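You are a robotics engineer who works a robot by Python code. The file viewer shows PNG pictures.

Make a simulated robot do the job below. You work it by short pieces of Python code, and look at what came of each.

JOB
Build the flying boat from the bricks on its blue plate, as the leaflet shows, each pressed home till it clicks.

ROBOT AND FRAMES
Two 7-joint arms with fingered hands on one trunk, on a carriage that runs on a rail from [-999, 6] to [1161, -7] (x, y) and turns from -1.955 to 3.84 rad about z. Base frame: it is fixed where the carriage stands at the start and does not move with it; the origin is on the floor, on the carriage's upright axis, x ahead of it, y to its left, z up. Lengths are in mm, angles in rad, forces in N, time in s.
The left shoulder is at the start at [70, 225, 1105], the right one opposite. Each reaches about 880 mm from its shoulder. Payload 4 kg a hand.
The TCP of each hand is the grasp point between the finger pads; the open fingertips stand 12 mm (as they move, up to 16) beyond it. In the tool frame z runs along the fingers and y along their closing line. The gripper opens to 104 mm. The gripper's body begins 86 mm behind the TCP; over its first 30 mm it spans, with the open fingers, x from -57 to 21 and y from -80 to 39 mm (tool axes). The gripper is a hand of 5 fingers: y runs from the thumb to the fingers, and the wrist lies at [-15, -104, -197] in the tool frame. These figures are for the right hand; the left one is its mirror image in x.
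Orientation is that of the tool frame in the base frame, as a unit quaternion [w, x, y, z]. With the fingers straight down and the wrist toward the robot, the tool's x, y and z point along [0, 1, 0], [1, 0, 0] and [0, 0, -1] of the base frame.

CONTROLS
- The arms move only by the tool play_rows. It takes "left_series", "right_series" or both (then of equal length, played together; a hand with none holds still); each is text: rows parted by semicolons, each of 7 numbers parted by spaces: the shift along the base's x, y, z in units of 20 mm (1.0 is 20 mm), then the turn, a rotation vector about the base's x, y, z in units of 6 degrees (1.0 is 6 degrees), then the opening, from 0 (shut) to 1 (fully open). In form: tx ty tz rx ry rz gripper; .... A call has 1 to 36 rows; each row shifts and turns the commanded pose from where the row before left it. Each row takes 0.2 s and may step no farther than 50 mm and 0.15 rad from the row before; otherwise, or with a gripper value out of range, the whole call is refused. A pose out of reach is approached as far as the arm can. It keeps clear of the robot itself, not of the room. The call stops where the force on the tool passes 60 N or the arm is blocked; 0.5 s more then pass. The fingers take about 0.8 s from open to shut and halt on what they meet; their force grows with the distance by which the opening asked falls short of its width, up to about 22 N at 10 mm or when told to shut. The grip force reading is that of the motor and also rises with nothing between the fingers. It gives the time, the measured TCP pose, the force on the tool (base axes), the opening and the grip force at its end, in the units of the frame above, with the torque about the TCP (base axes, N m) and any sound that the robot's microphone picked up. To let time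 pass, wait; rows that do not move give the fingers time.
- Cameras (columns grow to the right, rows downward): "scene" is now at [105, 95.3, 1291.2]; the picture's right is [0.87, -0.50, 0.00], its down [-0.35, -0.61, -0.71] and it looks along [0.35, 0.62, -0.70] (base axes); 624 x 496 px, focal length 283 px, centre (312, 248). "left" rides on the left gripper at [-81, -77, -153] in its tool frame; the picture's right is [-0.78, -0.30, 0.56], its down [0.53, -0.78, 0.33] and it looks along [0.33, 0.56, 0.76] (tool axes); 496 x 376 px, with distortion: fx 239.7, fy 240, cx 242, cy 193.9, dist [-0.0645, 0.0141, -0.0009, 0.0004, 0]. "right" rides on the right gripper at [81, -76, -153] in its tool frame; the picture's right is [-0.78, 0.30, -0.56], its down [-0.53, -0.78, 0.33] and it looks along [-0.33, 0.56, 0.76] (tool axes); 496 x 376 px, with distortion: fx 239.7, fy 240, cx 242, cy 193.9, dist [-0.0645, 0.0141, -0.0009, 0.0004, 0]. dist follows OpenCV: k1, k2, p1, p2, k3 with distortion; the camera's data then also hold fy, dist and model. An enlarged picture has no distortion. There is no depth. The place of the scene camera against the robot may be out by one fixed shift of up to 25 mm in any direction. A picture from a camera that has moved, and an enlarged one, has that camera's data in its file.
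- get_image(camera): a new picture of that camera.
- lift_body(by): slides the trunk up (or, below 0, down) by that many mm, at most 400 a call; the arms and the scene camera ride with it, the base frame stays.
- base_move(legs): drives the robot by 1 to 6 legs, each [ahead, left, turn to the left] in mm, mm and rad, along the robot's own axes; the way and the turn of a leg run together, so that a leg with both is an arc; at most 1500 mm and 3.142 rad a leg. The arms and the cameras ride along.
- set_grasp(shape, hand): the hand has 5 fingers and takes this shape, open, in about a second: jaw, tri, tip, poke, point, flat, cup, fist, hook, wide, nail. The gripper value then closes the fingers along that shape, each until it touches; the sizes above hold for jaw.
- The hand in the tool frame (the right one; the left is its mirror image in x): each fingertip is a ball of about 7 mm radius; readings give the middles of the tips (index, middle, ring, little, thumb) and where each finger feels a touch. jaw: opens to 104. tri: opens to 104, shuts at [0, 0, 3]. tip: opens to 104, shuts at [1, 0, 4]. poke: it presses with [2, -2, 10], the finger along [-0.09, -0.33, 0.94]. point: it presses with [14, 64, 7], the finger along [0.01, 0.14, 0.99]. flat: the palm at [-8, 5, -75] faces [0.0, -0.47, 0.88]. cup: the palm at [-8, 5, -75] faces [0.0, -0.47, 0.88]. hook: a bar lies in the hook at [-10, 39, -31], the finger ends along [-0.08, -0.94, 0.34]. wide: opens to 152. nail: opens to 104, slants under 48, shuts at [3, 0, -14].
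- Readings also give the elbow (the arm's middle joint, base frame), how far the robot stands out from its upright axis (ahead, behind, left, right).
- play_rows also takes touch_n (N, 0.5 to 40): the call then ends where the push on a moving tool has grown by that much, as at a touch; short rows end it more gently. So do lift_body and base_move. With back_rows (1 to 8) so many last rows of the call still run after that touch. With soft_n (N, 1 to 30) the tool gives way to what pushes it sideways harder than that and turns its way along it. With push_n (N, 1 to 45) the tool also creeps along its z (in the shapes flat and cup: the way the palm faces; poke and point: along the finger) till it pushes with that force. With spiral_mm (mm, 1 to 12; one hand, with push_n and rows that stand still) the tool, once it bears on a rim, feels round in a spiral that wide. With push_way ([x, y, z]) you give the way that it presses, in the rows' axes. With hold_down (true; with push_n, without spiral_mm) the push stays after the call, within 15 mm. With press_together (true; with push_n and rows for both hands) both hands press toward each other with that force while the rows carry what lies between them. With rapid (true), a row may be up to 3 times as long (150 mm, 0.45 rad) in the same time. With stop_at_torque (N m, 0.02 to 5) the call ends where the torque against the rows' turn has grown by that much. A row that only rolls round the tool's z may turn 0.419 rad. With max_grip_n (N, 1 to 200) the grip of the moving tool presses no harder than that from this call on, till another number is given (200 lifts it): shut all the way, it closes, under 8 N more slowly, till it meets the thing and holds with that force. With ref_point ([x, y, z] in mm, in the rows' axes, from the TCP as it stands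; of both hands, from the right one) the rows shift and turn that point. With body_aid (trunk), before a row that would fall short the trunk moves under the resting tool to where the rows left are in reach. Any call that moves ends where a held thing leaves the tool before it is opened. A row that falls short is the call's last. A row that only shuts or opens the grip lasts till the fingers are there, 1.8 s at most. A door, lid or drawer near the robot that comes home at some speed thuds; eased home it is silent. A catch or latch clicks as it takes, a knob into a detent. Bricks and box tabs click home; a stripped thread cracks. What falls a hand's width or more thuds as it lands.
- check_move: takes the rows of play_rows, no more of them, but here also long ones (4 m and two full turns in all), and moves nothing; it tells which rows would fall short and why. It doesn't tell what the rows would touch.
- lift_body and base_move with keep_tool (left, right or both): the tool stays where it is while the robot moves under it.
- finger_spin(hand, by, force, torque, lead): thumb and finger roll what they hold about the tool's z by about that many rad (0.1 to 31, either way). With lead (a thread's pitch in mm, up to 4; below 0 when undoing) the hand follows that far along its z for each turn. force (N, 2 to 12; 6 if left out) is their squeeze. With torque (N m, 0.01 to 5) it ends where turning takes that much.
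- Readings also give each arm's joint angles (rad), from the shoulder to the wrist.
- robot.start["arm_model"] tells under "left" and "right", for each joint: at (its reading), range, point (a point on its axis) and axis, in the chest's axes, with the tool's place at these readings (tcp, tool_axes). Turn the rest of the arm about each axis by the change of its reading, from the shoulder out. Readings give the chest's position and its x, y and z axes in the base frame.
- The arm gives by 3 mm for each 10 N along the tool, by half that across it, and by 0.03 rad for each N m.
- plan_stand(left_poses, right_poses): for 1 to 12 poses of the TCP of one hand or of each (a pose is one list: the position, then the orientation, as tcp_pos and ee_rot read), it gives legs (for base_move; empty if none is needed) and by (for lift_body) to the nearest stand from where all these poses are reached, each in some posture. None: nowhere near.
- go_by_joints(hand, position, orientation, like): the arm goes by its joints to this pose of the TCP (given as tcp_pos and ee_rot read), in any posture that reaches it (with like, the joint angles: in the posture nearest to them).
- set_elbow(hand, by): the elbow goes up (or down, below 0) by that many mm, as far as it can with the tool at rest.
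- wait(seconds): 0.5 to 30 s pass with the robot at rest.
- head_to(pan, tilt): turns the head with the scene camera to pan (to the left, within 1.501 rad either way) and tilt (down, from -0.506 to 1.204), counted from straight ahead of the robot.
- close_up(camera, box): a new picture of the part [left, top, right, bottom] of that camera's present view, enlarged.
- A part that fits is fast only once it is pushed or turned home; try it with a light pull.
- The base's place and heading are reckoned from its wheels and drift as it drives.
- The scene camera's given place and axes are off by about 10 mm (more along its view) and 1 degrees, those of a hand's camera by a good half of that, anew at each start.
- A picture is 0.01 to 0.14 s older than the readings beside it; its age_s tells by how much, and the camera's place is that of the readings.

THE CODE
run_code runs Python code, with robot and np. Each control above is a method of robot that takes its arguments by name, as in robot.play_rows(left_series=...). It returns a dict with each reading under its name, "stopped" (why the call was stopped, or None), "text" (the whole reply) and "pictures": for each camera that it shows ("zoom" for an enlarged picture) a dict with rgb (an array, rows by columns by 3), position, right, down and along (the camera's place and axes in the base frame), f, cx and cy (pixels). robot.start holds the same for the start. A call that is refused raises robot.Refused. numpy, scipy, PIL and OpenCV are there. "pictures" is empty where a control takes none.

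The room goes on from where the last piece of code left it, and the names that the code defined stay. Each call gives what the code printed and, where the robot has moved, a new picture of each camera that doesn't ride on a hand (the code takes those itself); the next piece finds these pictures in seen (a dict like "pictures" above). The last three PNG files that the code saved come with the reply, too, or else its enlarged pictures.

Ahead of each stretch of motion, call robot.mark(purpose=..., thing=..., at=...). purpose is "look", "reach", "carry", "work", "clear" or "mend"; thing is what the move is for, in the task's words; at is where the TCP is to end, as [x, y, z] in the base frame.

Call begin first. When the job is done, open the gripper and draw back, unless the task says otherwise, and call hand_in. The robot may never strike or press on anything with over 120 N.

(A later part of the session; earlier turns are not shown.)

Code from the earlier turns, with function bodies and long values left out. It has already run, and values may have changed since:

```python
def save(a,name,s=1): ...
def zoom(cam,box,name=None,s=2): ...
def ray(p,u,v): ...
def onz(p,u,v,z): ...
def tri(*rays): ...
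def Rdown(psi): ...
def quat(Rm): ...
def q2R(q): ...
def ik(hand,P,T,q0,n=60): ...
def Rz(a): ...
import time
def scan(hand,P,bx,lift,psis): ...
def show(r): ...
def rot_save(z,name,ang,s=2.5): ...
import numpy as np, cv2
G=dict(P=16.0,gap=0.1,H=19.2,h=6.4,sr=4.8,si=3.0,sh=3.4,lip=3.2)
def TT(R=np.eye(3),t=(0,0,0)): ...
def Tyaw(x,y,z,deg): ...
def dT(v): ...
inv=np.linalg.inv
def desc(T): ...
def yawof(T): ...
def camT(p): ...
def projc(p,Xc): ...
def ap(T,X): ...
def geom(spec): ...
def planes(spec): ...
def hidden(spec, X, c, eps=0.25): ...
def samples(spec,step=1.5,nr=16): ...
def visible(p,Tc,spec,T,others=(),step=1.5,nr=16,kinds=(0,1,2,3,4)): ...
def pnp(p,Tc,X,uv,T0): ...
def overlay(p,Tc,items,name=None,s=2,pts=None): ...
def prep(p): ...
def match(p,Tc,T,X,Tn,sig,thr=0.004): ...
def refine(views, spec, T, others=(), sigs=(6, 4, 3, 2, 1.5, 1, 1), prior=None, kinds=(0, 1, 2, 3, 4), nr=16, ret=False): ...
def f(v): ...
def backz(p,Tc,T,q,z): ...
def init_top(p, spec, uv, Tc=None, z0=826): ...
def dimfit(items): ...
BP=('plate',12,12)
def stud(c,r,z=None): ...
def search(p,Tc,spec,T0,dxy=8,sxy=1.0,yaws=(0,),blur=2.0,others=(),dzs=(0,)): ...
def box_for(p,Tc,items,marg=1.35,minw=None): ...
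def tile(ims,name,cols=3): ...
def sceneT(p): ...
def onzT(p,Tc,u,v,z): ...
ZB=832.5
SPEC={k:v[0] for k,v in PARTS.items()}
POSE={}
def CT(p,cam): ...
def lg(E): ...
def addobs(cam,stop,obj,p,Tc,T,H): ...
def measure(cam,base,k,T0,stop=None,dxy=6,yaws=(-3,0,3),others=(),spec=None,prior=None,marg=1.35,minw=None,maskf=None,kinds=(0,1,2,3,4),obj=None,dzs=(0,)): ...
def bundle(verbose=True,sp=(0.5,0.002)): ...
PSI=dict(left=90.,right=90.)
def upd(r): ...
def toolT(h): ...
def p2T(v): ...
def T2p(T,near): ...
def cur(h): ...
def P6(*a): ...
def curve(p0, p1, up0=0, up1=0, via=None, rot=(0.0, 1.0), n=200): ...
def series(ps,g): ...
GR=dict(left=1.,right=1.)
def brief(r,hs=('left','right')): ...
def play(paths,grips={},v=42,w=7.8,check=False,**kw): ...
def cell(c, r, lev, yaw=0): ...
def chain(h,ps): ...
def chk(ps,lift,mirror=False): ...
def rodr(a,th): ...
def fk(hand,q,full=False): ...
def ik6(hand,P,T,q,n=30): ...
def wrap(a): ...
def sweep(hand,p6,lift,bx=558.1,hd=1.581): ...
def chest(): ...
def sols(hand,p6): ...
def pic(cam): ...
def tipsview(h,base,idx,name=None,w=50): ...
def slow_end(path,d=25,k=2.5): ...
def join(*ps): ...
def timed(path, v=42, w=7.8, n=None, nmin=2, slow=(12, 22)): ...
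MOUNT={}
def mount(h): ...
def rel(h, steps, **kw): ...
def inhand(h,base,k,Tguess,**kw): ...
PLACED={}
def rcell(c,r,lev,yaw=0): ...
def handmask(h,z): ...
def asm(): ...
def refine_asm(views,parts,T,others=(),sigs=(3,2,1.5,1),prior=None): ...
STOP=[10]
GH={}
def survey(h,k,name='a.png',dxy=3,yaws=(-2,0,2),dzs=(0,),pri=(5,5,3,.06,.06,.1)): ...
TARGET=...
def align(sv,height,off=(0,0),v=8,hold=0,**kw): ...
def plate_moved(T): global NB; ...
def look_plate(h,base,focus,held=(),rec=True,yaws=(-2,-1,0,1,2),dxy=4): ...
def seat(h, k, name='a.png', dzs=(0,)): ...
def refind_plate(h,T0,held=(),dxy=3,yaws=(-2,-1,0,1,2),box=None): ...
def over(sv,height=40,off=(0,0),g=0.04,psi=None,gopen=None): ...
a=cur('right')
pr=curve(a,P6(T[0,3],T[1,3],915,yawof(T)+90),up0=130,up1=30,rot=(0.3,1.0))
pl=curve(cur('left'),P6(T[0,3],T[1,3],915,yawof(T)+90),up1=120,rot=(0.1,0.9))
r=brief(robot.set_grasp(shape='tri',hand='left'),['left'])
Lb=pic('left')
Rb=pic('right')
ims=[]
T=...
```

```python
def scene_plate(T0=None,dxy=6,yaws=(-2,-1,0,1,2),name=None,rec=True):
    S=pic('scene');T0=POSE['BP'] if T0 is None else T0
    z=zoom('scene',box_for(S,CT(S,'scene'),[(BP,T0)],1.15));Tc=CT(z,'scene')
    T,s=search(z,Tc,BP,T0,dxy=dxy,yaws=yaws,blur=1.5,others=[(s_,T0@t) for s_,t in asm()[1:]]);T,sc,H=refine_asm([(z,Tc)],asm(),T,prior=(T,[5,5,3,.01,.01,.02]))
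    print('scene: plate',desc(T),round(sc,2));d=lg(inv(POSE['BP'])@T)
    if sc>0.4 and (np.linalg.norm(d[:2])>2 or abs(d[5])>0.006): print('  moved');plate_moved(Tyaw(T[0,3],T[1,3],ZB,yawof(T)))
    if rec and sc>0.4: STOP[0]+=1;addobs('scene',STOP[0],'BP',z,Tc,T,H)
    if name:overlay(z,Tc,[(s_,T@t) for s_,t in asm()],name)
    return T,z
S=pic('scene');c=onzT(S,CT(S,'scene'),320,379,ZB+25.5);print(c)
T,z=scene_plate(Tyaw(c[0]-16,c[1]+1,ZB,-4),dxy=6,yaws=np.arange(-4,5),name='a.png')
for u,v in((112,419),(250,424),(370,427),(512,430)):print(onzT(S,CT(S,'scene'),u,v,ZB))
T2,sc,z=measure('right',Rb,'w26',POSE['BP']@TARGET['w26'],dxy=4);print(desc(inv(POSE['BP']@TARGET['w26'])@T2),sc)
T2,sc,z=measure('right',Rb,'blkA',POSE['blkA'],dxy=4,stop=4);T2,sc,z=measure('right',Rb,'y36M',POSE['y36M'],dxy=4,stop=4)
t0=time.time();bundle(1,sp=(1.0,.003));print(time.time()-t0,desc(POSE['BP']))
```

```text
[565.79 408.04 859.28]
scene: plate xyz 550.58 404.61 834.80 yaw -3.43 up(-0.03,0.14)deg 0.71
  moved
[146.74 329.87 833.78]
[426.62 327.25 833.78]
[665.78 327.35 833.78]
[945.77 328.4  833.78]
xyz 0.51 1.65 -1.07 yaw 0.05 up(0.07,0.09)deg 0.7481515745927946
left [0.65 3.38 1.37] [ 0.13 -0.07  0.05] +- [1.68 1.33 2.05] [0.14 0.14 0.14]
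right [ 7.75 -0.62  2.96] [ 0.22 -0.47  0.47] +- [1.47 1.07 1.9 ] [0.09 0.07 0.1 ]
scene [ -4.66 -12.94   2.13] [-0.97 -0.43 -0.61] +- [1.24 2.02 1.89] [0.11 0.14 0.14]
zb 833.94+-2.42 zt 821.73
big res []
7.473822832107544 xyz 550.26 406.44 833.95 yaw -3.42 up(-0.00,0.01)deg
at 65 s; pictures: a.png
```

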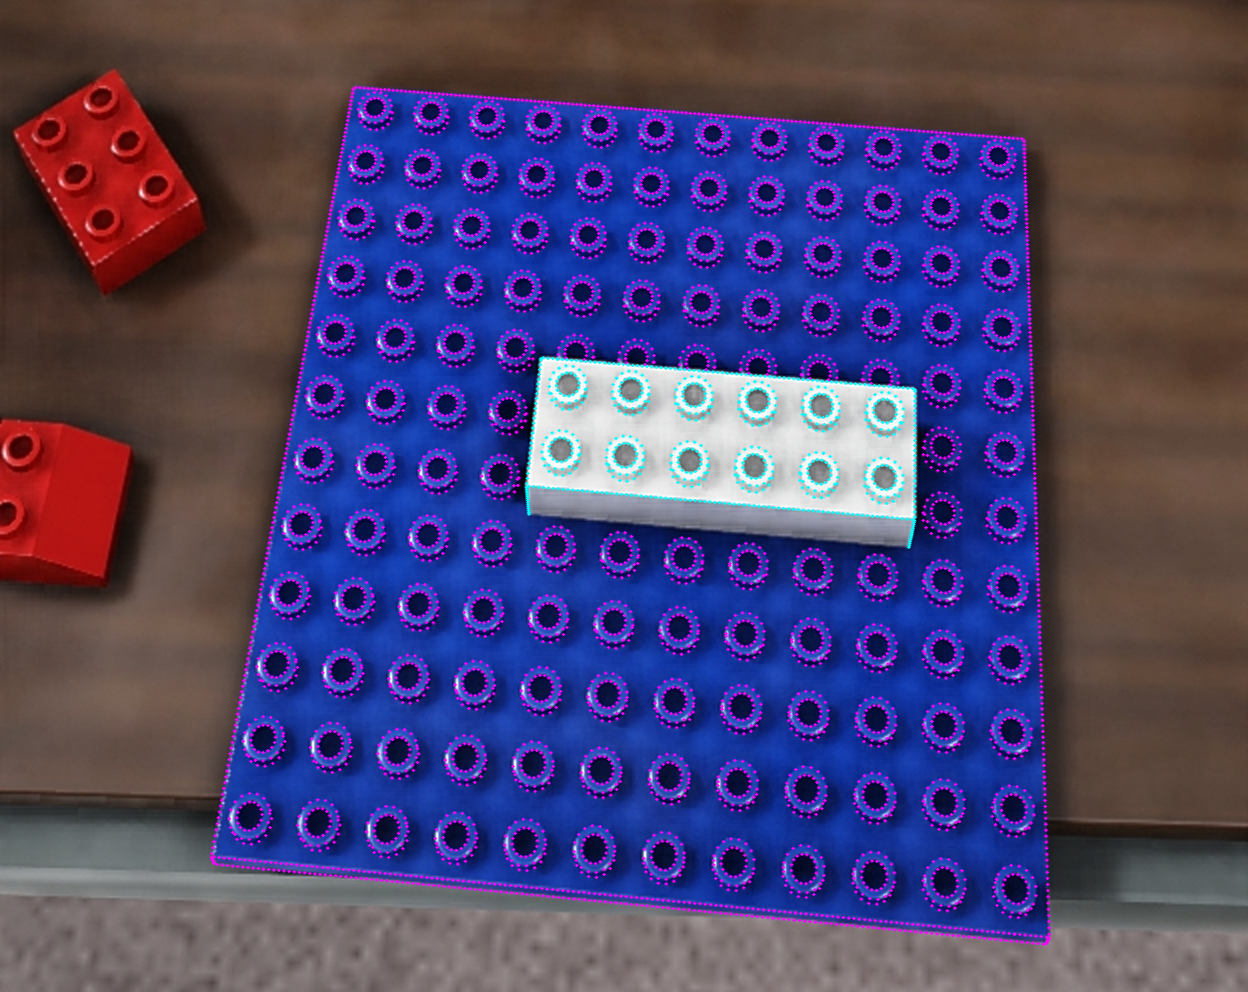

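```python
src7=r'''
def grasp_pose(T,psi,dz=18.5,off=(0,0)):
    c=ap(T,[(off[0],off[1],0)])[0];y=yawof(T);ps=psi+(y-psi+45)%90-45
    return P6(c[0],c[1],c[2]+dz,ps)
def see(h,k,name='a.png',dxy=4,yaws=(-3,0,3),prior=None):
    base=pic(h);T,sc,z=measure(h,base,k,POSE[k],dxy=dxy,yaws=yaws,maskf=lambda z:handmask(h,z),prior=prior)
    Tt=camT(z)@inv(MOUNT[h]);g=inv(Tt)@T
    print('seen %.2f'%sc,k,desc(T),'| in tool',g[:3,3],'psi-yaw %.2f'%(T2p(Tt,PSI[h])[3]-yawof(T)))
    if name:overlay(z,CT(z,h),[(SPEC[k],T)],name,s=1.5)
    return dict(h=h,k=k,T=T,Tt=Tt,sc=sc)
def shut(s,dz=18.5,off=(0,0),g0=0.40,tol=0.8,**kw):
    h,k=s['h'],s['k'];a=T2p(s['Tt'],PSI[h]);b=grasp_pose(s['T'],a[3],dz,off);d=b-a;d[4:]=0;print('shut by',d)
    r=rel(h,[(d[0],d[1],d[2],0,0,d[3],g0),(0,0,0,0.0)],**kw)
    GH[h]=inv(p2T(np.r_[b[:4],a[4:]]))@s['T'];print(r[h+'_fingertips']);return r
def held(h,k,name='a.png',dxy=4):
    base=pic(h);Tt=camT(base)@inv(MOUNT[h])
    T,sc,z=measure(h,base,k,Tt@GH[h],dxy=dxy,yaws=(-4,-2,0,2,4),prior=[5,5,3,.08,.08,.1],maskf=lambda z:handmask(h,z),marg=1.25)
    g=inv(camT(z)@inv(MOUNT[h]))@T;mv=lg(inv(GH[h])@g);GH[h]=g;print('held %.2f'%sc,g[:3,3],'moved',mv[:3],np.degrees(mv[3:]))
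    if name:overlay(z,CT(z,h),[(SPEC[k],T)],name,s=1.5)
    return sc
def hover_pose(h,k,height,off=(0,0),psi=None):
    return T2p(POSE['BP']@TARGET[k]@TT(t=(off[0],off[1],height))@inv(GH[h]),PSI[h] if psi is None else psi)
def mk(purpose,thing,p): robot.mark(purpose=purpose,thing=thing,at=[round(float(x),1) for x in p[:3]])
'''
open('vis7.py','w').write(src7);exec(src7)
tg=grasp_pose(POSE['w24'],49);mk('reach','white 2x4 brick',tg)
r=play({'left':curve(cur('left'),tg)},{'left':(0.52,0,0.6)},v=25)
s=see('left','w24')
```

```text
{'stopped': None, 'time': 66.2, "left joints allow a turn about the tool's z of": [1.222, -3.491]}
  left [200.5  583.3  852.5   48.89  -0.04  -0.11] F [-0.8, 0.3, 0.1] M [-0.01, 0.01, -0.02] w 50.1 gf 0.0 q [ 0.57  0.86 -0.66  1.29  1.4  -0.92 -0.7 ] {}
seen 0.47 w24 xyz 199.79 588.30 834.10 yaw -41.31 up(-0.12,-0.05)deg | in tool [ 1.34  2.56 17.58] psi-yaw 90.11
at 66 s; pictures: scene, a.png
```

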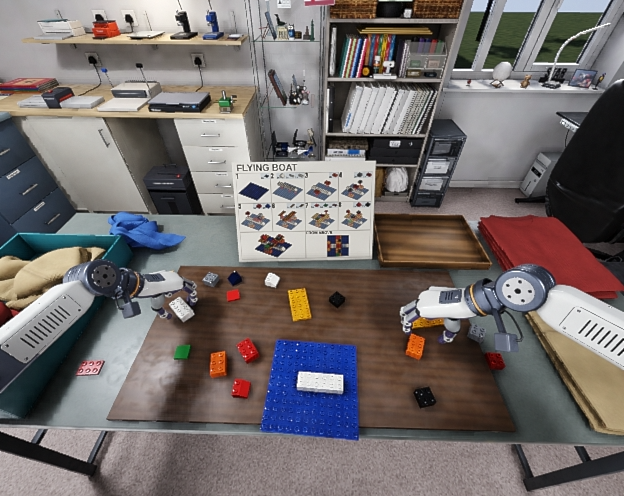

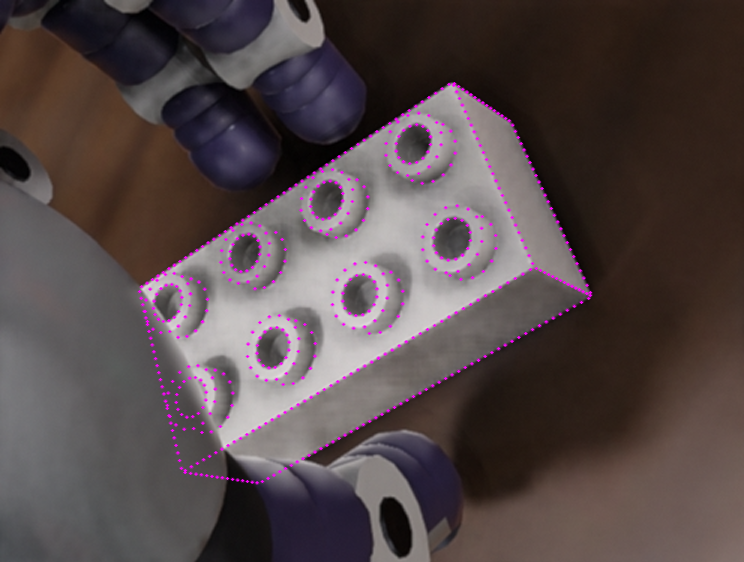

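```python
r=shut(s)
held('left','w24')
```

```text
shut by [ 0.75  2.78  0.92 -0.11  0.    0.  ]
{'stopped': None, 'time': 67.8, "left joints allow a turn about the tool's z of": [1.222, -3.491]}
  left [199.8  587.5  853.    48.42  -0.08  -0.21] F [0.0, 1.1, 0.7] M [0.0, 0.01, 0.0] w 25.2 gf 21.8 q [ 0.59  0.85 -0.66  1.28  1.41 -0.94 -0.72] {'left_touch': [[-9.6, 12.3, 4.0], [8.4, 13.4, 3.1], None, None, [-0.2, -17.9, 2.5]]}
[[-9.1, 18.0, 3.3], [8.4, 19.1, 3.9], [25.4, -6.5, -57.6], [36.5, -8.4, -64.3], [0.2, -22.7, 2.9]]
held 0.43 [ 0.35 -2.91 18.56] moved [-0.27 -2.89 -0.06] [-0.5   0.35 -2.44]
at 68 s; pictures: scene, a.png
```

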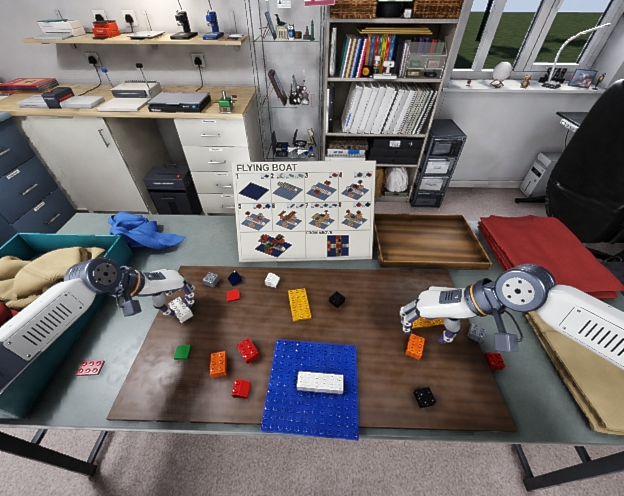

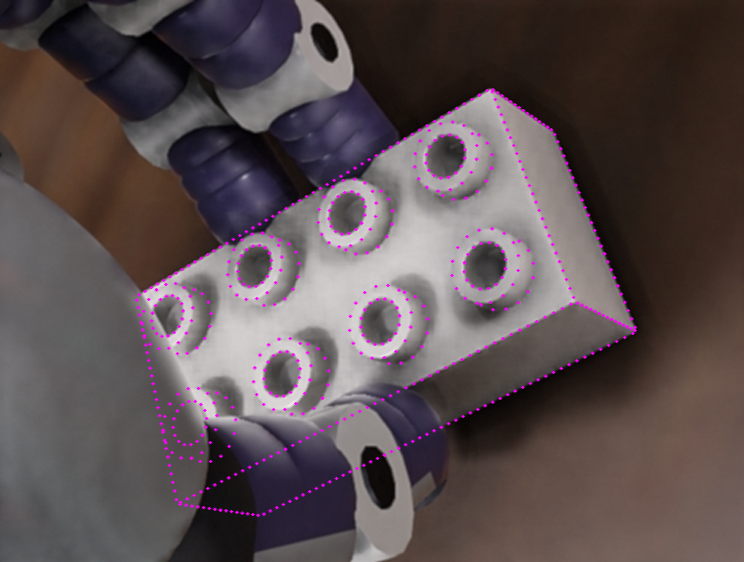

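```python
def here(h): return T2p(camT(pic(h))@inv(MOUNT[h]),PSI[h])
tg=hover_pose('left','w24',9,(-4,0),86);print(tg)
pa=curve(here('left'),tg,up0=75,up1=60,rot=(0.15,0.85))
print(play({'left':pa},check=True)['text'][:200])
mk('carry','white 2x4 brick',tg)
r=play({'left':pa})
sv=survey('left','w24')
```

```text
[482.6  413.26 867.93  89.02   0.45  -0.55]
every row is in reach
left fingertips at the last pose, as now bent (base frame): [[492.0, 431.0, 864.0], [475.0, 433.0, 863.0], [457.0, 406.0, 925.0], [446.0, 406.0, 931.0], [483.0, 391.0, 864.0]]
{'stopped': None, 'time': 70.8, "left joints allow a turn about the tool's z of": [4.538, -1.047]}
  left [482.9  413.1  867.2   88.97   0.11  -0.92] F [0.2, 0.8, 0.2] M [-0.01, -0.04, 0.03] w 22.5 gf 21.0 q [ 0.26  0.47 -0.94  2.14 -0.04 -1.52  1.  ] {'left_touch': [[-9.0, 13.4, 3.9], [8.5, 14.1, 2.9], None, None, [-0.3, -18.1, 2.7]]}
held 0.43 moved [ 0.07  0.05 -0.28] [0.02 1.09 1.65] | plate 0.66 xyz -0.48 -0.83 -0.11 yaw -0.04 up(-0.12,0.04)deg
  off its seat: xyz -3.27 -0.23 7.45 yaw 1.63 up(0.85,0.06)deg
at 71 s; pictures: scene, a.png
```

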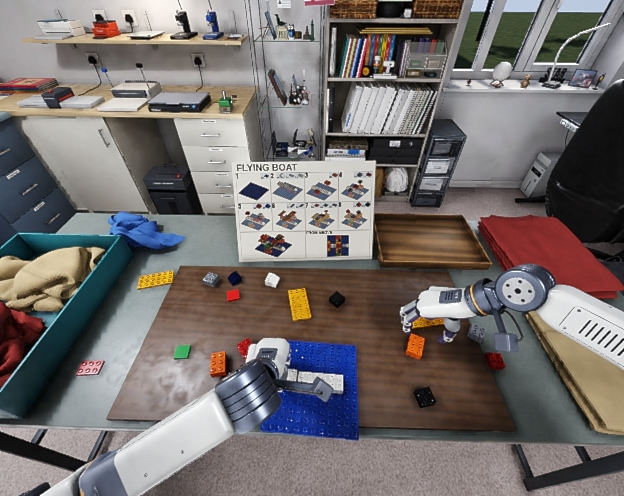

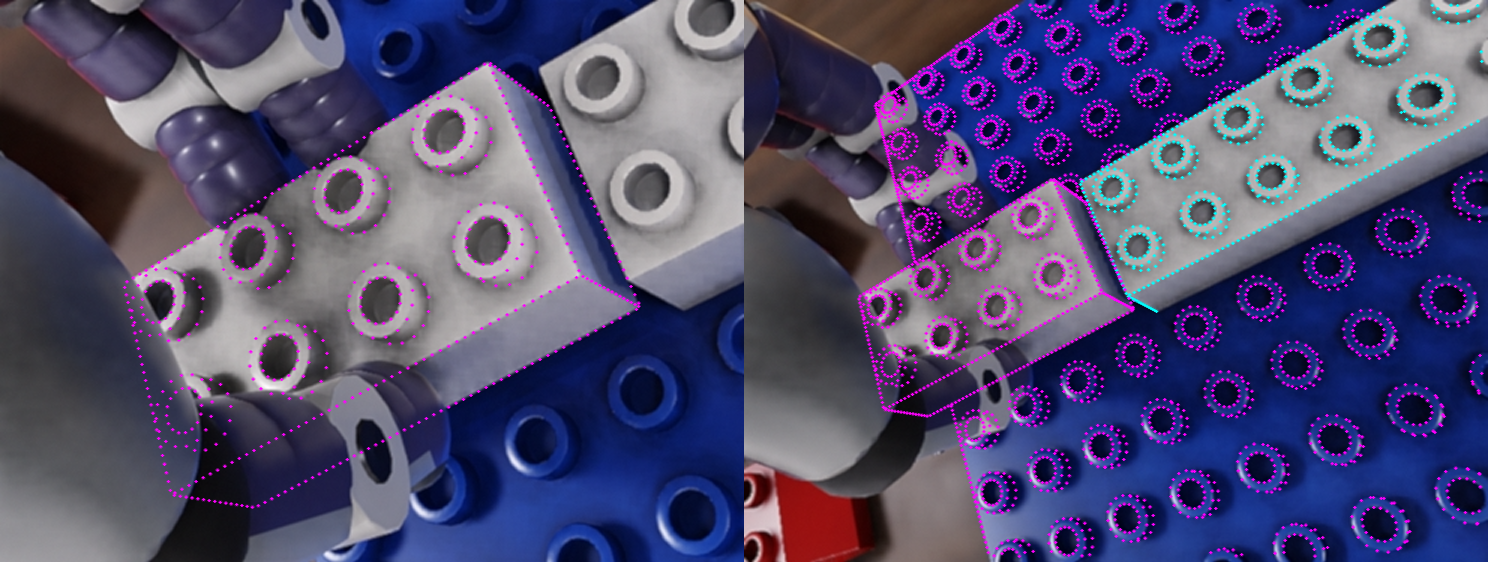

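```python
r=align(sv,5.0,off=(-0.1,0))
sv=survey('left','w24')
```

```text
align by [ 2.98  0.04 -2.44 -1.63 -0.04 -0.87]
{'stopped': None, 'time': 71.5, "left joints allow a turn about the tool's z of": [4.538, -1.047]}
  left [485.9  412.8  865.1   87.71   0.32  -1.38] F [0.4, -0.2, -0.5] M [0.0, 0.0, 0.01] w 22.5 gf 21.5 q [ 0.26  0.47 -0.94  2.13 -0.03 -1.49  1.  ] {'left_touch': [[-7.7, 14.8, 4.2], [8.9, 14.4, 2.3], None, None, [0.0, -17.5, 3.7]]}
held 0.40 moved [-0.27  0.01 -0.03] [-0.09 -0.15 -0.11] | plate 0.66 xyz -0.00 0.01 -0.13 yaw 0.02 up(-0.12,0.11)deg
  off its seat: xyz -0.64 -0.03 5.37 yaw 0.25 up(0.15,0.06)deg
at 72 s; pictures: scene, a.png
```

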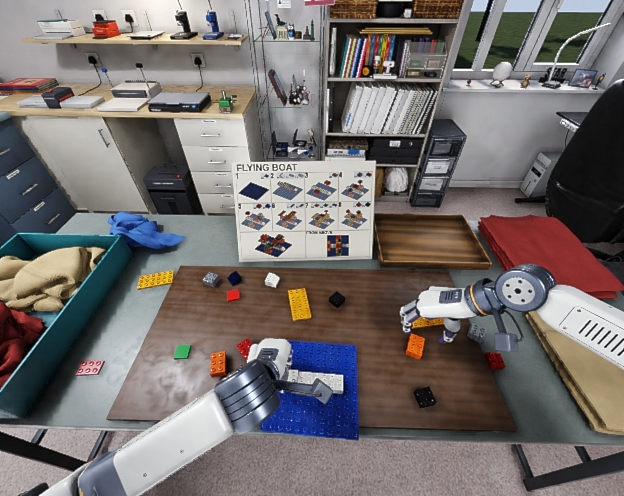

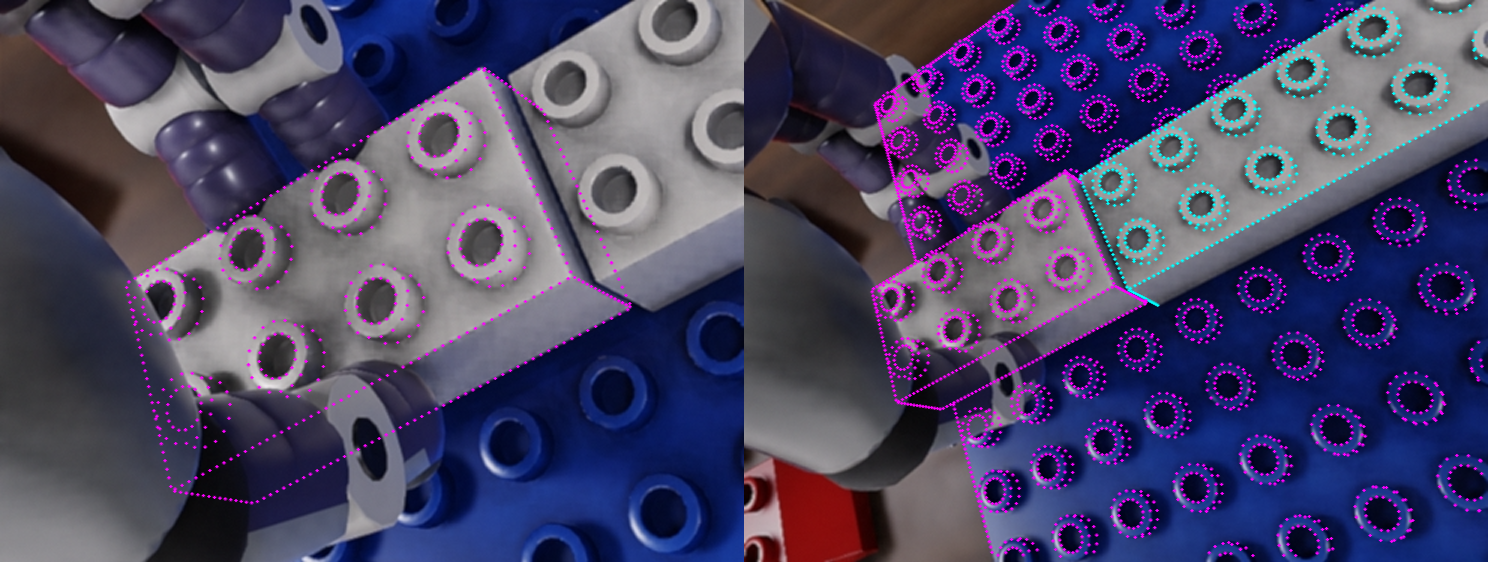

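```python
def survey(h,k,name='a.png',dxy=3,yaws=(-2,0,2),dzs=(0,),pri=(5,5,3,.06,.06,.1)):
    base=pic(h);Tt=camT(base)@inv(MOUNT[h])
    Tp,sp,zp=look_plate(h,base,(POSE['BP']@TARGET[k])[:3,3],held=[(SPEC[k],Tt@GH[h])])
    oth=[(s_,Tp@t) for s_,t in asm()[1:]]
    T,sc,z=measure(h,base,k,Tt@GH[h],dxy=dxy,yaws=yaws,dzs=dzs,prior=list(pri),maskf=lambda z:handmask(h,z),marg=1.25,others=oth)
    Tt=camT(z)@inv(MOUNT[h]);g=inv(Tt)@T;mv=lg(inv(GH[h])@g);GH[h]=g
    E=inv(Tp@TARGET[k])@T
    print('held %.2f'%sc,g[:3,3],'moved',mv[:3],np.degrees(mv[3:]),'| plate %.2f'%sp,desc(inv(POSE['BP'])@Tp))
    print('  off its seat:',desc(E))
    if name:
        a=overlay(z,CT(z,h),[(SPEC[k],T)]+oth,s=1.5);b=overlay(zp,CT(zp,h),[(s_,Tp@t) for s_,t in asm()]+[(SPEC[k],T)],s=1.5);tile([a,b],name,2)
    return dict(Tt=Tt,T=T,Tp=Tp,E=E,k=k,h=h)
def press(sv,F,step=2.5,off=(0,0),extra=3):
    h,k=sv['h'],sv['k'];a=T2p(sv['Tt'],PSI[h]);hh=sv['E'][2,3];b=T2p(sv['Tp']@TARGET[k]@TT(t=(off[0],off[1],hh))@inv(GH[h]),PSI[h]);d=b-a
    n=int(np.ceil((hh+0.55*F+extra)/step));ps=[a,b-[0,0,min(0.8,max(hh-4.6,0)),0,0,0]];ps+=[ps[-1]-[0,0,step*(i+1),0,0,0] for i in range(n)]
    print('press after',d);return brief(robot.play_rows(**{h+'_series':series(ps,GR[h])},touch_n=F),[h])
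mk('work','white 2x4 brick',[486,413,859])
r=press(sv,21)
sv=survey('left','w24',dzs=(-1,0,1,2,3))
```

```text
press after [ 0.6  -0.02  0.   -0.25  0.04 -0.15]
{'stopped': "stopped in row 9 (left hand): the force on the tool changed by as much as was asked; the commanded pose now lies on the row's line, as far along as the tool got", 'time': 73.8, "left joints allow a turn about the tool's z of": [4.538, -1.047], 'heard': 'click', 'stopped in row 9 (left hand)': "the force on the tool changed by as much as was asked; the commanded pose now lies on the row's line, as far along as the tool got"}
  left [487.7  415.8  860.1   87.14   0.65  -1.62] F [1.2, 0.8, 3.1] M [-0.03, -0.02, 0.03] w 22.4 gf 22.3 q [ 0.26  0.48 -0.96  2.12 -0.03 -1.46  1.  ] {'left_touch': [[-7.9, 12.7, 4.2], [8.4, 13.6, 2.7], None, None, [0.4, -18.1, 2.4]]}
held 0.40 [ 0.91 -2.98 18.6 ] moved [-0.37 -0.14  0.26] [-0.2   0.17 -0.13] | plate 0.65 xyz -0.01 0.25 0.58 yaw -0.35 up(-0.10,0.06)deg
  off its seat: xyz -0.06 0.16 -0.01 yaw -0.03 up(0.09,-0.15)deg
at 74 s; pictures: scene, a.png
```

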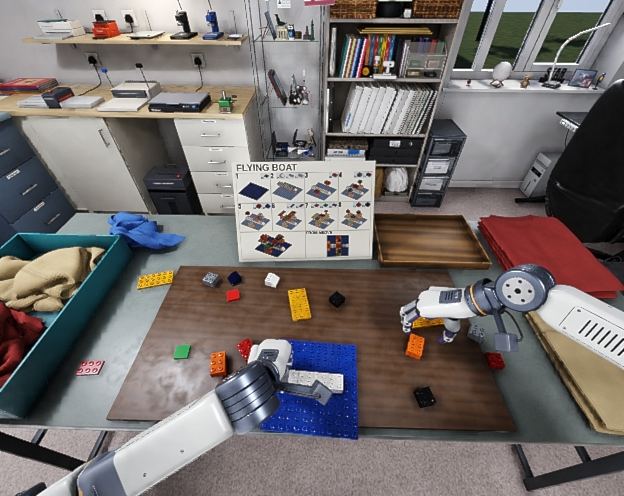

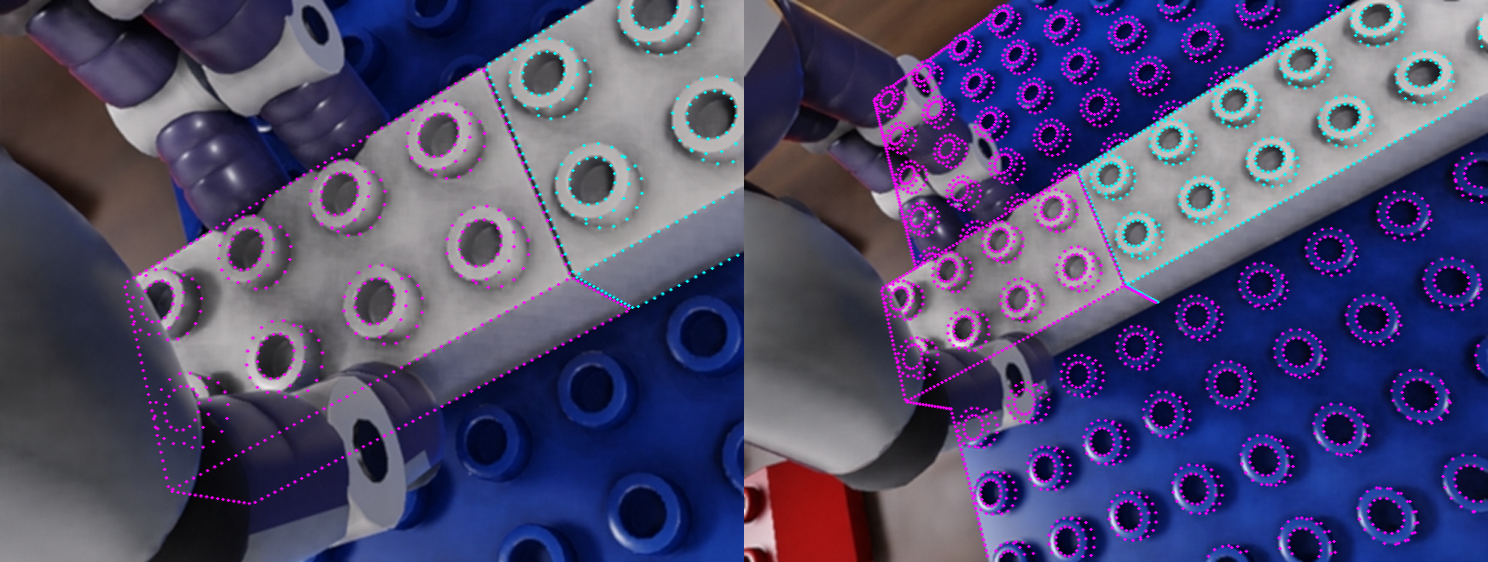

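```python
PLACED['w24']=TARGET['w24']
S=seen['scene'];print([onzT(S,CT(S,'scene'),u,v,ZT) for u,v in((238,262),(372,261))])
def play(paths,grips={},v=42,w=7.8,check=False,pre=None,post=None,**kw):
    # pre/post: {hand: openings of rows that stand still before/after the way}
    n=max(len(timed(p,v,w))-1 for p in paths.values());a={};pre=pre or {};post=post or {}
    npre=max([len(x) for x in pre.values()]+[0]);npost=max([len(x) for x in post.values()]+[0])
    for h,p in paths.items():
        gp=list(pre.get(h,[GR[h]]*npre));g0=gp[-1] if gp else GR[h]
        g=grips.get(h,g0)
        if isinstance(g,tuple):
            u=np.clip(((np.arange(n)+1)/n-g[1])/(g[2]-g[1]),0,1);g=g0+u*(g[0]-g0)
        g=list(np.broadcast_to(g,(n,)));gq=list(post.get(h,[g[-1]]*npost));ps=list(timed(p,v,w,n))
        a[h+'_series']=series([ps[0]]*npre+ps+[ps[-1]]*npost,gp+g+gq)
        if not check: GR[h]=float((g+gq)[-1])
    if check: return robot.check_move(**a)['text'].split('\n')[0]
    return brief(robot.play_rows(**a,**kw),list(paths))
def brief(r,hs=('left','right')):
    upd(r);print('t',r['time'],'| stopped:',(r['stopped'] or '')[:90],'| heard:',r.get('heard'),{k:v for k,v in r.items() if 'since' in k or 'short' in k})
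    for h in hs:
        print(' ',h,cur(h),'F',r[h+'_force'],'M',r[h+'_torque'],'w',r[h+'_width'],'gf',r[h+'_finger_force'],'q',np.round(r[h+'_joint angles'],2),r.get(h+'_touch',''))
    return r
tg=grasp_pose(POSE['wsl'],75,17.3,(-4.5,0));print(tg)
pa=curve(here('left'),tg,up0=85,up1=85,rot=(0.2,0.8))
print(play({'left':pa},check=True))
mk('reach','white slope',tg)
r=play({'left':pa},{'left':(0.52,0.2,0.5)},pre={'left':[0.45]})
s=see('left','wsl')
```

```text
[array([305.55, 779.62, 821.73]), array([732.29, 794.17, 821.73])]
[423.69 691.18 851.24  74.84   0.     0.  ]
every row is in reach
t 78.1 | stopped:  | heard: None {}
  left [421.8  692.6  849.    74.83  -0.21   0.14] F [-0.4, -1.0, -0.2] M [-0.01, -0.02, 0.03] w 53.6 gf 0.2 q [ 0.79  0.3  -0.79  1.1   0.54 -0.95  0.27] 
seen 0.61 wsl xyz 428.13 689.93 834.41 yaw -15.26 up(-0.24,-0.10)deg | in tool [-5.96  0.13 15.07] psi-yaw 90.19
at 78 s; pictures: scene, a.png
```

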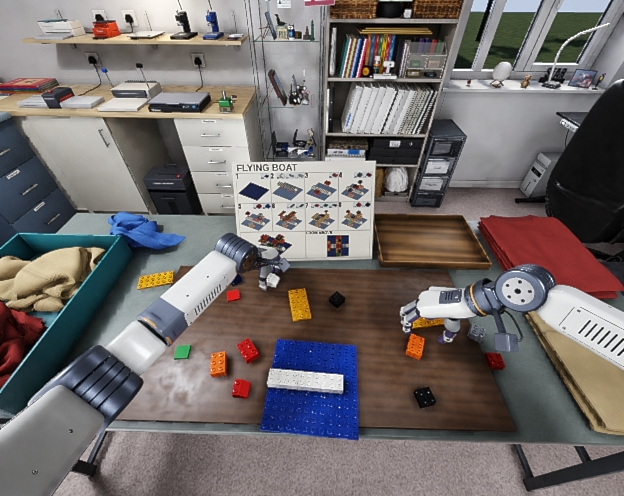

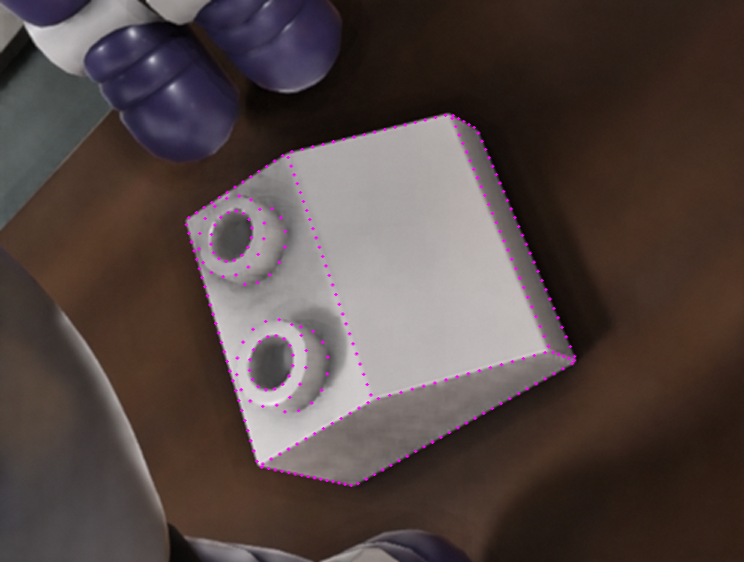

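```python
r=shut(s,17.0,(-4.3,0))
held('left','wsl')
```

```text
shut by [ 1.61 -0.32  1.9  -0.19  0.    0.  ]
t 79.8 | stopped:  | heard: None {}
  left [426.1  693.   851.2   74.94  -0.21   0.14] F [-1.1, 0.1, 0.0] M [0.01, -0.04, -0.02] w 27.5 gf 21.9 q [ 0.79  0.3  -0.79  1.1   0.54 -0.96  0.28] [[-8.0, 16.5, 3.7], [8.7, 14.5, 4.5], None, None, [0.2, -16.0, 3.7]]
[[-9.2, 20.7, 4.0], [8.9, 19.8, 4.3], [24.7, -6.5, -58.1], [36.4, -8.5, -64.4], [-0.3, -21.2, 3.6]]
held 0.44 [-3.64 -0.62 16.74] moved [-0.69 -0.65  0.25] [-1.32  0.23  2.69]
at 80 s; pictures: scene, a.png
```

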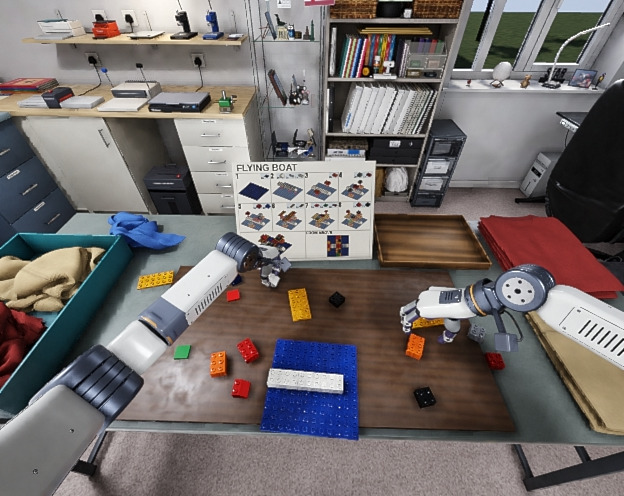

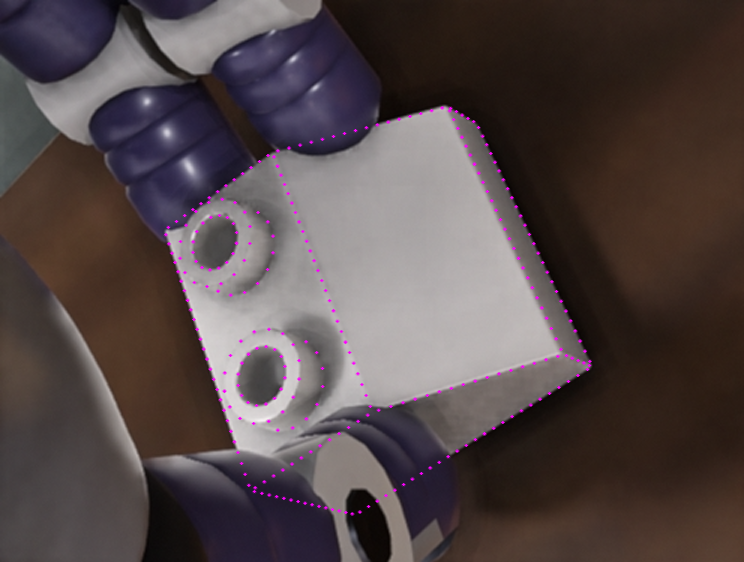

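```python
LOOSE=lambda: [k for k in TARGET if k not in PLACED]
def boxdist(spec,T,X):
    prof,b,H,st=geom(spec);a=prof[1][0];Y=ap(inv(T),X)
    q=np.abs(Y-[0,0,H/2])-[a,b,H/2];d=np.linalg.norm(np.maximum(q,0),axis=1)+np.minimum(q.max(1),0)
    if len(st):
        r=np.linalg.norm(Y[:,None,:2]-st[None],axis=2).min(1)-G['sr'];zz=np.abs(Y[:,2]-H-G['sh']/2)-G['sh']/2
        d=np.minimum(d,np.hypot(np.maximum(r,0),np.maximum(zz,0))+np.minimum(np.maximum(r,zz),0))
    return d
def clearance(h,path,k=None,gap=None,skip=(),ends=(3,3)):
    w=(GR[h]*104 if gap is None else gap) if k is None else 2*geom(SPEC[k])[1]-4
    tips=np.array([(9,w/2+7,4,7),(-9,w/2+7,4,7),(0,-w/2-7,3,8.5),(9,w/2+15,-14,9),(-9,w/2+15,-14,9),(0,-w/2-12,-18,10)],float)
    pts=tips
    if k:
        X,_,K=samples(('tile',)+SPEC[k][1:],4);pts=np.vstack([tips,np.c_[ap(GH[h],X[K==1]),np.zeros((K==1).sum())]])
    L=np.r_[0,np.cumsum(np.linalg.norm(np.diff(path[:,:3],axis=0),axis=1))];m=(L>=ends[0])&(L<=L[-1]-ends[1]);P=path[m][::2];Ls=L[m][::2]
    X=np.vstack([ap(p2T(p),pts[:,:3]) for p in P]);rad=np.tile(pts[:,3],len(P));out=[]
    for n,spec,T in [('BP',BP,POSE['BP'])]+[(n,SPEC[n],POSE['BP']@t) for n,t in PLACED.items()]+[(n,SPEC[n],POSE[n]) for n in LOOSE()]:
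        if n==k or n in skip or n in [v for kk,v in HOLD.items() if kk!=h]:continue
        near=np.linalg.norm(X-T[:3,3],axis=1)<8*np.hypot(*spec[1:])+45
        if not near.any():continue
        d=boxdist(spec,T,X[near])-rad[near];i=d.argmin();j=np.nonzero(near)[0][i]
        if d[i]<12: out.append('%s %.1f (%s at %d of %d)'%(n,d[i],'tip' if j%len(pts)<6 else 'part',Ls[j//len(pts)],L[-1]))
    return out
HOLD={}
tg=hover_pose('left','wsl',9,(4,0),86);print(tg)
pa=curve(here('left'),tg,up0=75,up1=50,via=[(640,470,930)],rot=(0.15,0.85))
print(play({'left':pa},check=True),clearance('left',pa,'wsl'))
mk('carry','white slope',tg)
r=play({'left':pa})
sv=survey('left','wsl')
```

```text
[630.55 402.12 866.1   83.89   1.06  -0.02]
every row is in reach ['BP 8.8 (part at 399 of 403)', 'w26 4.4 (part at 393 of 403)']
t 82.9 | stopped:  | heard: None {}
  left [630.4  400.   864.6   83.69   0.57  -0.15] F [0.2, -0.2, -0.4] M [0.02, 0.0, 0.0] w 24.6 gf 22.0 q [ 0.4   0.12 -1.18  1.89 -0.17 -1.62  1.06] [[-8.3, 15.7, 5.1], [8.9, 15.4, 4.2], None, None, [1.2, -16.0, 3.3]]
held 0.42 [-2.76 -0.93 17.27] moved [-0.9  -0.25 -0.54] [-0.84  1.16 -0.96] | plate 0.56 xyz -0.35 -0.65 0.33 yaw -0.37 up(0.09,0.17)deg
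  off its seat: xyz 2.44 -2.49 7.36 yaw -0.79 up(0.98,1.11)deg
at 83 s; pictures: scene, a.png
```

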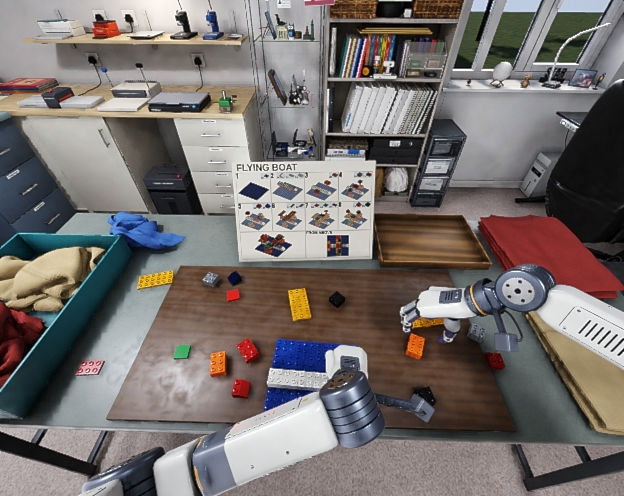

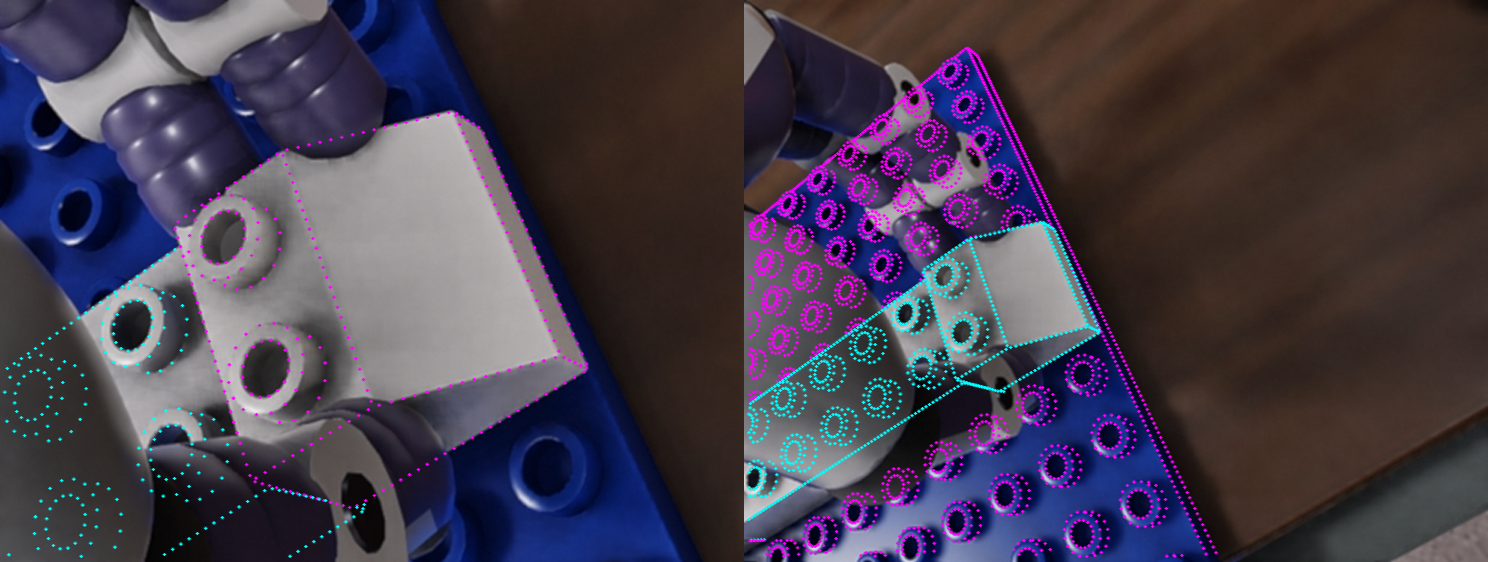

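```python
r=align(sv,5.0,off=(0.1,0))
sv=survey('left','wsl')
```

```text
align by [-2.5   2.27 -2.4   0.79  1.06 -1.02]
t 83.7 | stopped:  | heard: None {}
  left [629.1  402.4  865.2   84.27   1.66  -1.12] F [0.3, -0.2, -1.4] M [0.0, -0.04, 0.01] w 24.6 gf 21.7 q [ 0.39  0.13 -1.18  1.9  -0.18 -1.59  1.08] [[-8.3, 16.0, 5.1], [9.4, 15.4, 3.8], None, None, [0.4, -15.8, 3.2]]
held 0.43 [-2.69 -0.87 17.39] moved [-0.06  0.06 -0.12] [ 0.03  0.11 -0.11] | plate 0.57 xyz -0.58 0.21 -0.03 yaw -0.42 up(0.13,0.17)deg
  off its seat: xyz 0.72 0.13 4.81 yaw -0.39 up(0.16,-0.03)deg
at 84 s; pictures: scene, a.png
```

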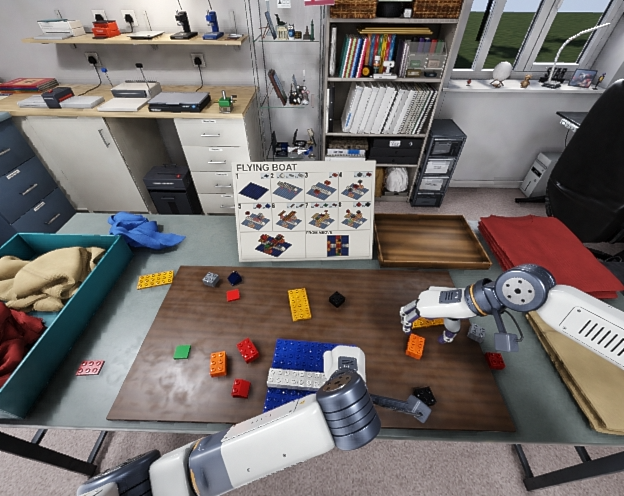

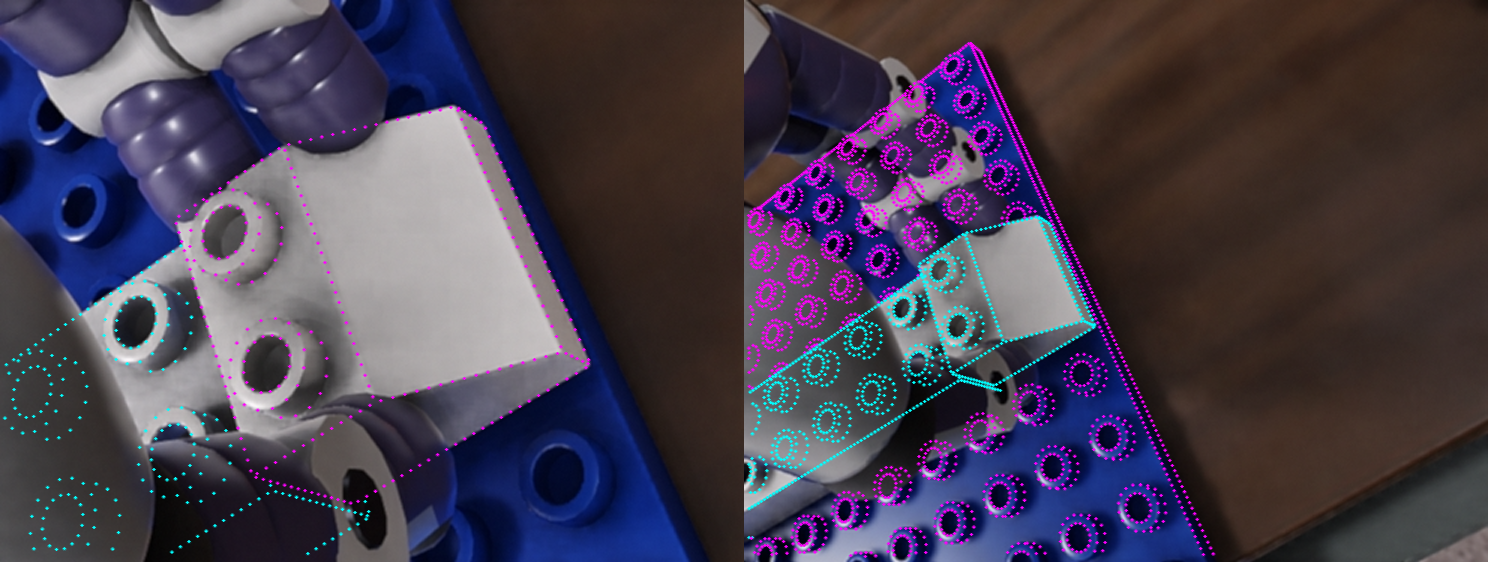

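```python
mk('work','white slope',[628,402,858])
r=press(sv,15)
sv=survey('left','wsl',dzs=(-1,0,1,2,3))
```

```text
press after [-0.78 -0.09 -0.01  0.39 -0.03 -0.14]
t 85.9 | stopped: stopped in row 8 (left hand): the force on the tool changed by as much as was asked; the c | heard: click {}
  left [628.   402.9  857.5   84.73   1.88  -1.46] F [0.0, 0.4, 1.1] M [-0.03, 0.01, 0.01] w 25.2 gf 21.9 q [ 0.39  0.13 -1.19  1.88 -0.19 -1.57  1.1 ] [[-8.0, 16.3, 4.1], [7.7, 15.0, 4.0], None, None, [0.6, -15.8, 3.2]]
held 0.46 [-2.92 -0.97 16.96] moved [ 0.22 -0.12  0.43] [ 0.08 -0.48 -0.22] | plate 0.58 xyz 1.71 1.71 0.53 yaw -0.14 up(-0.01,0.04)deg
  off its seat: xyz -0.15 0.42 -0.35 yaw -0.33 up(-0.68,-0.26)deg
at 86 s; pictures: scene, a.png
```

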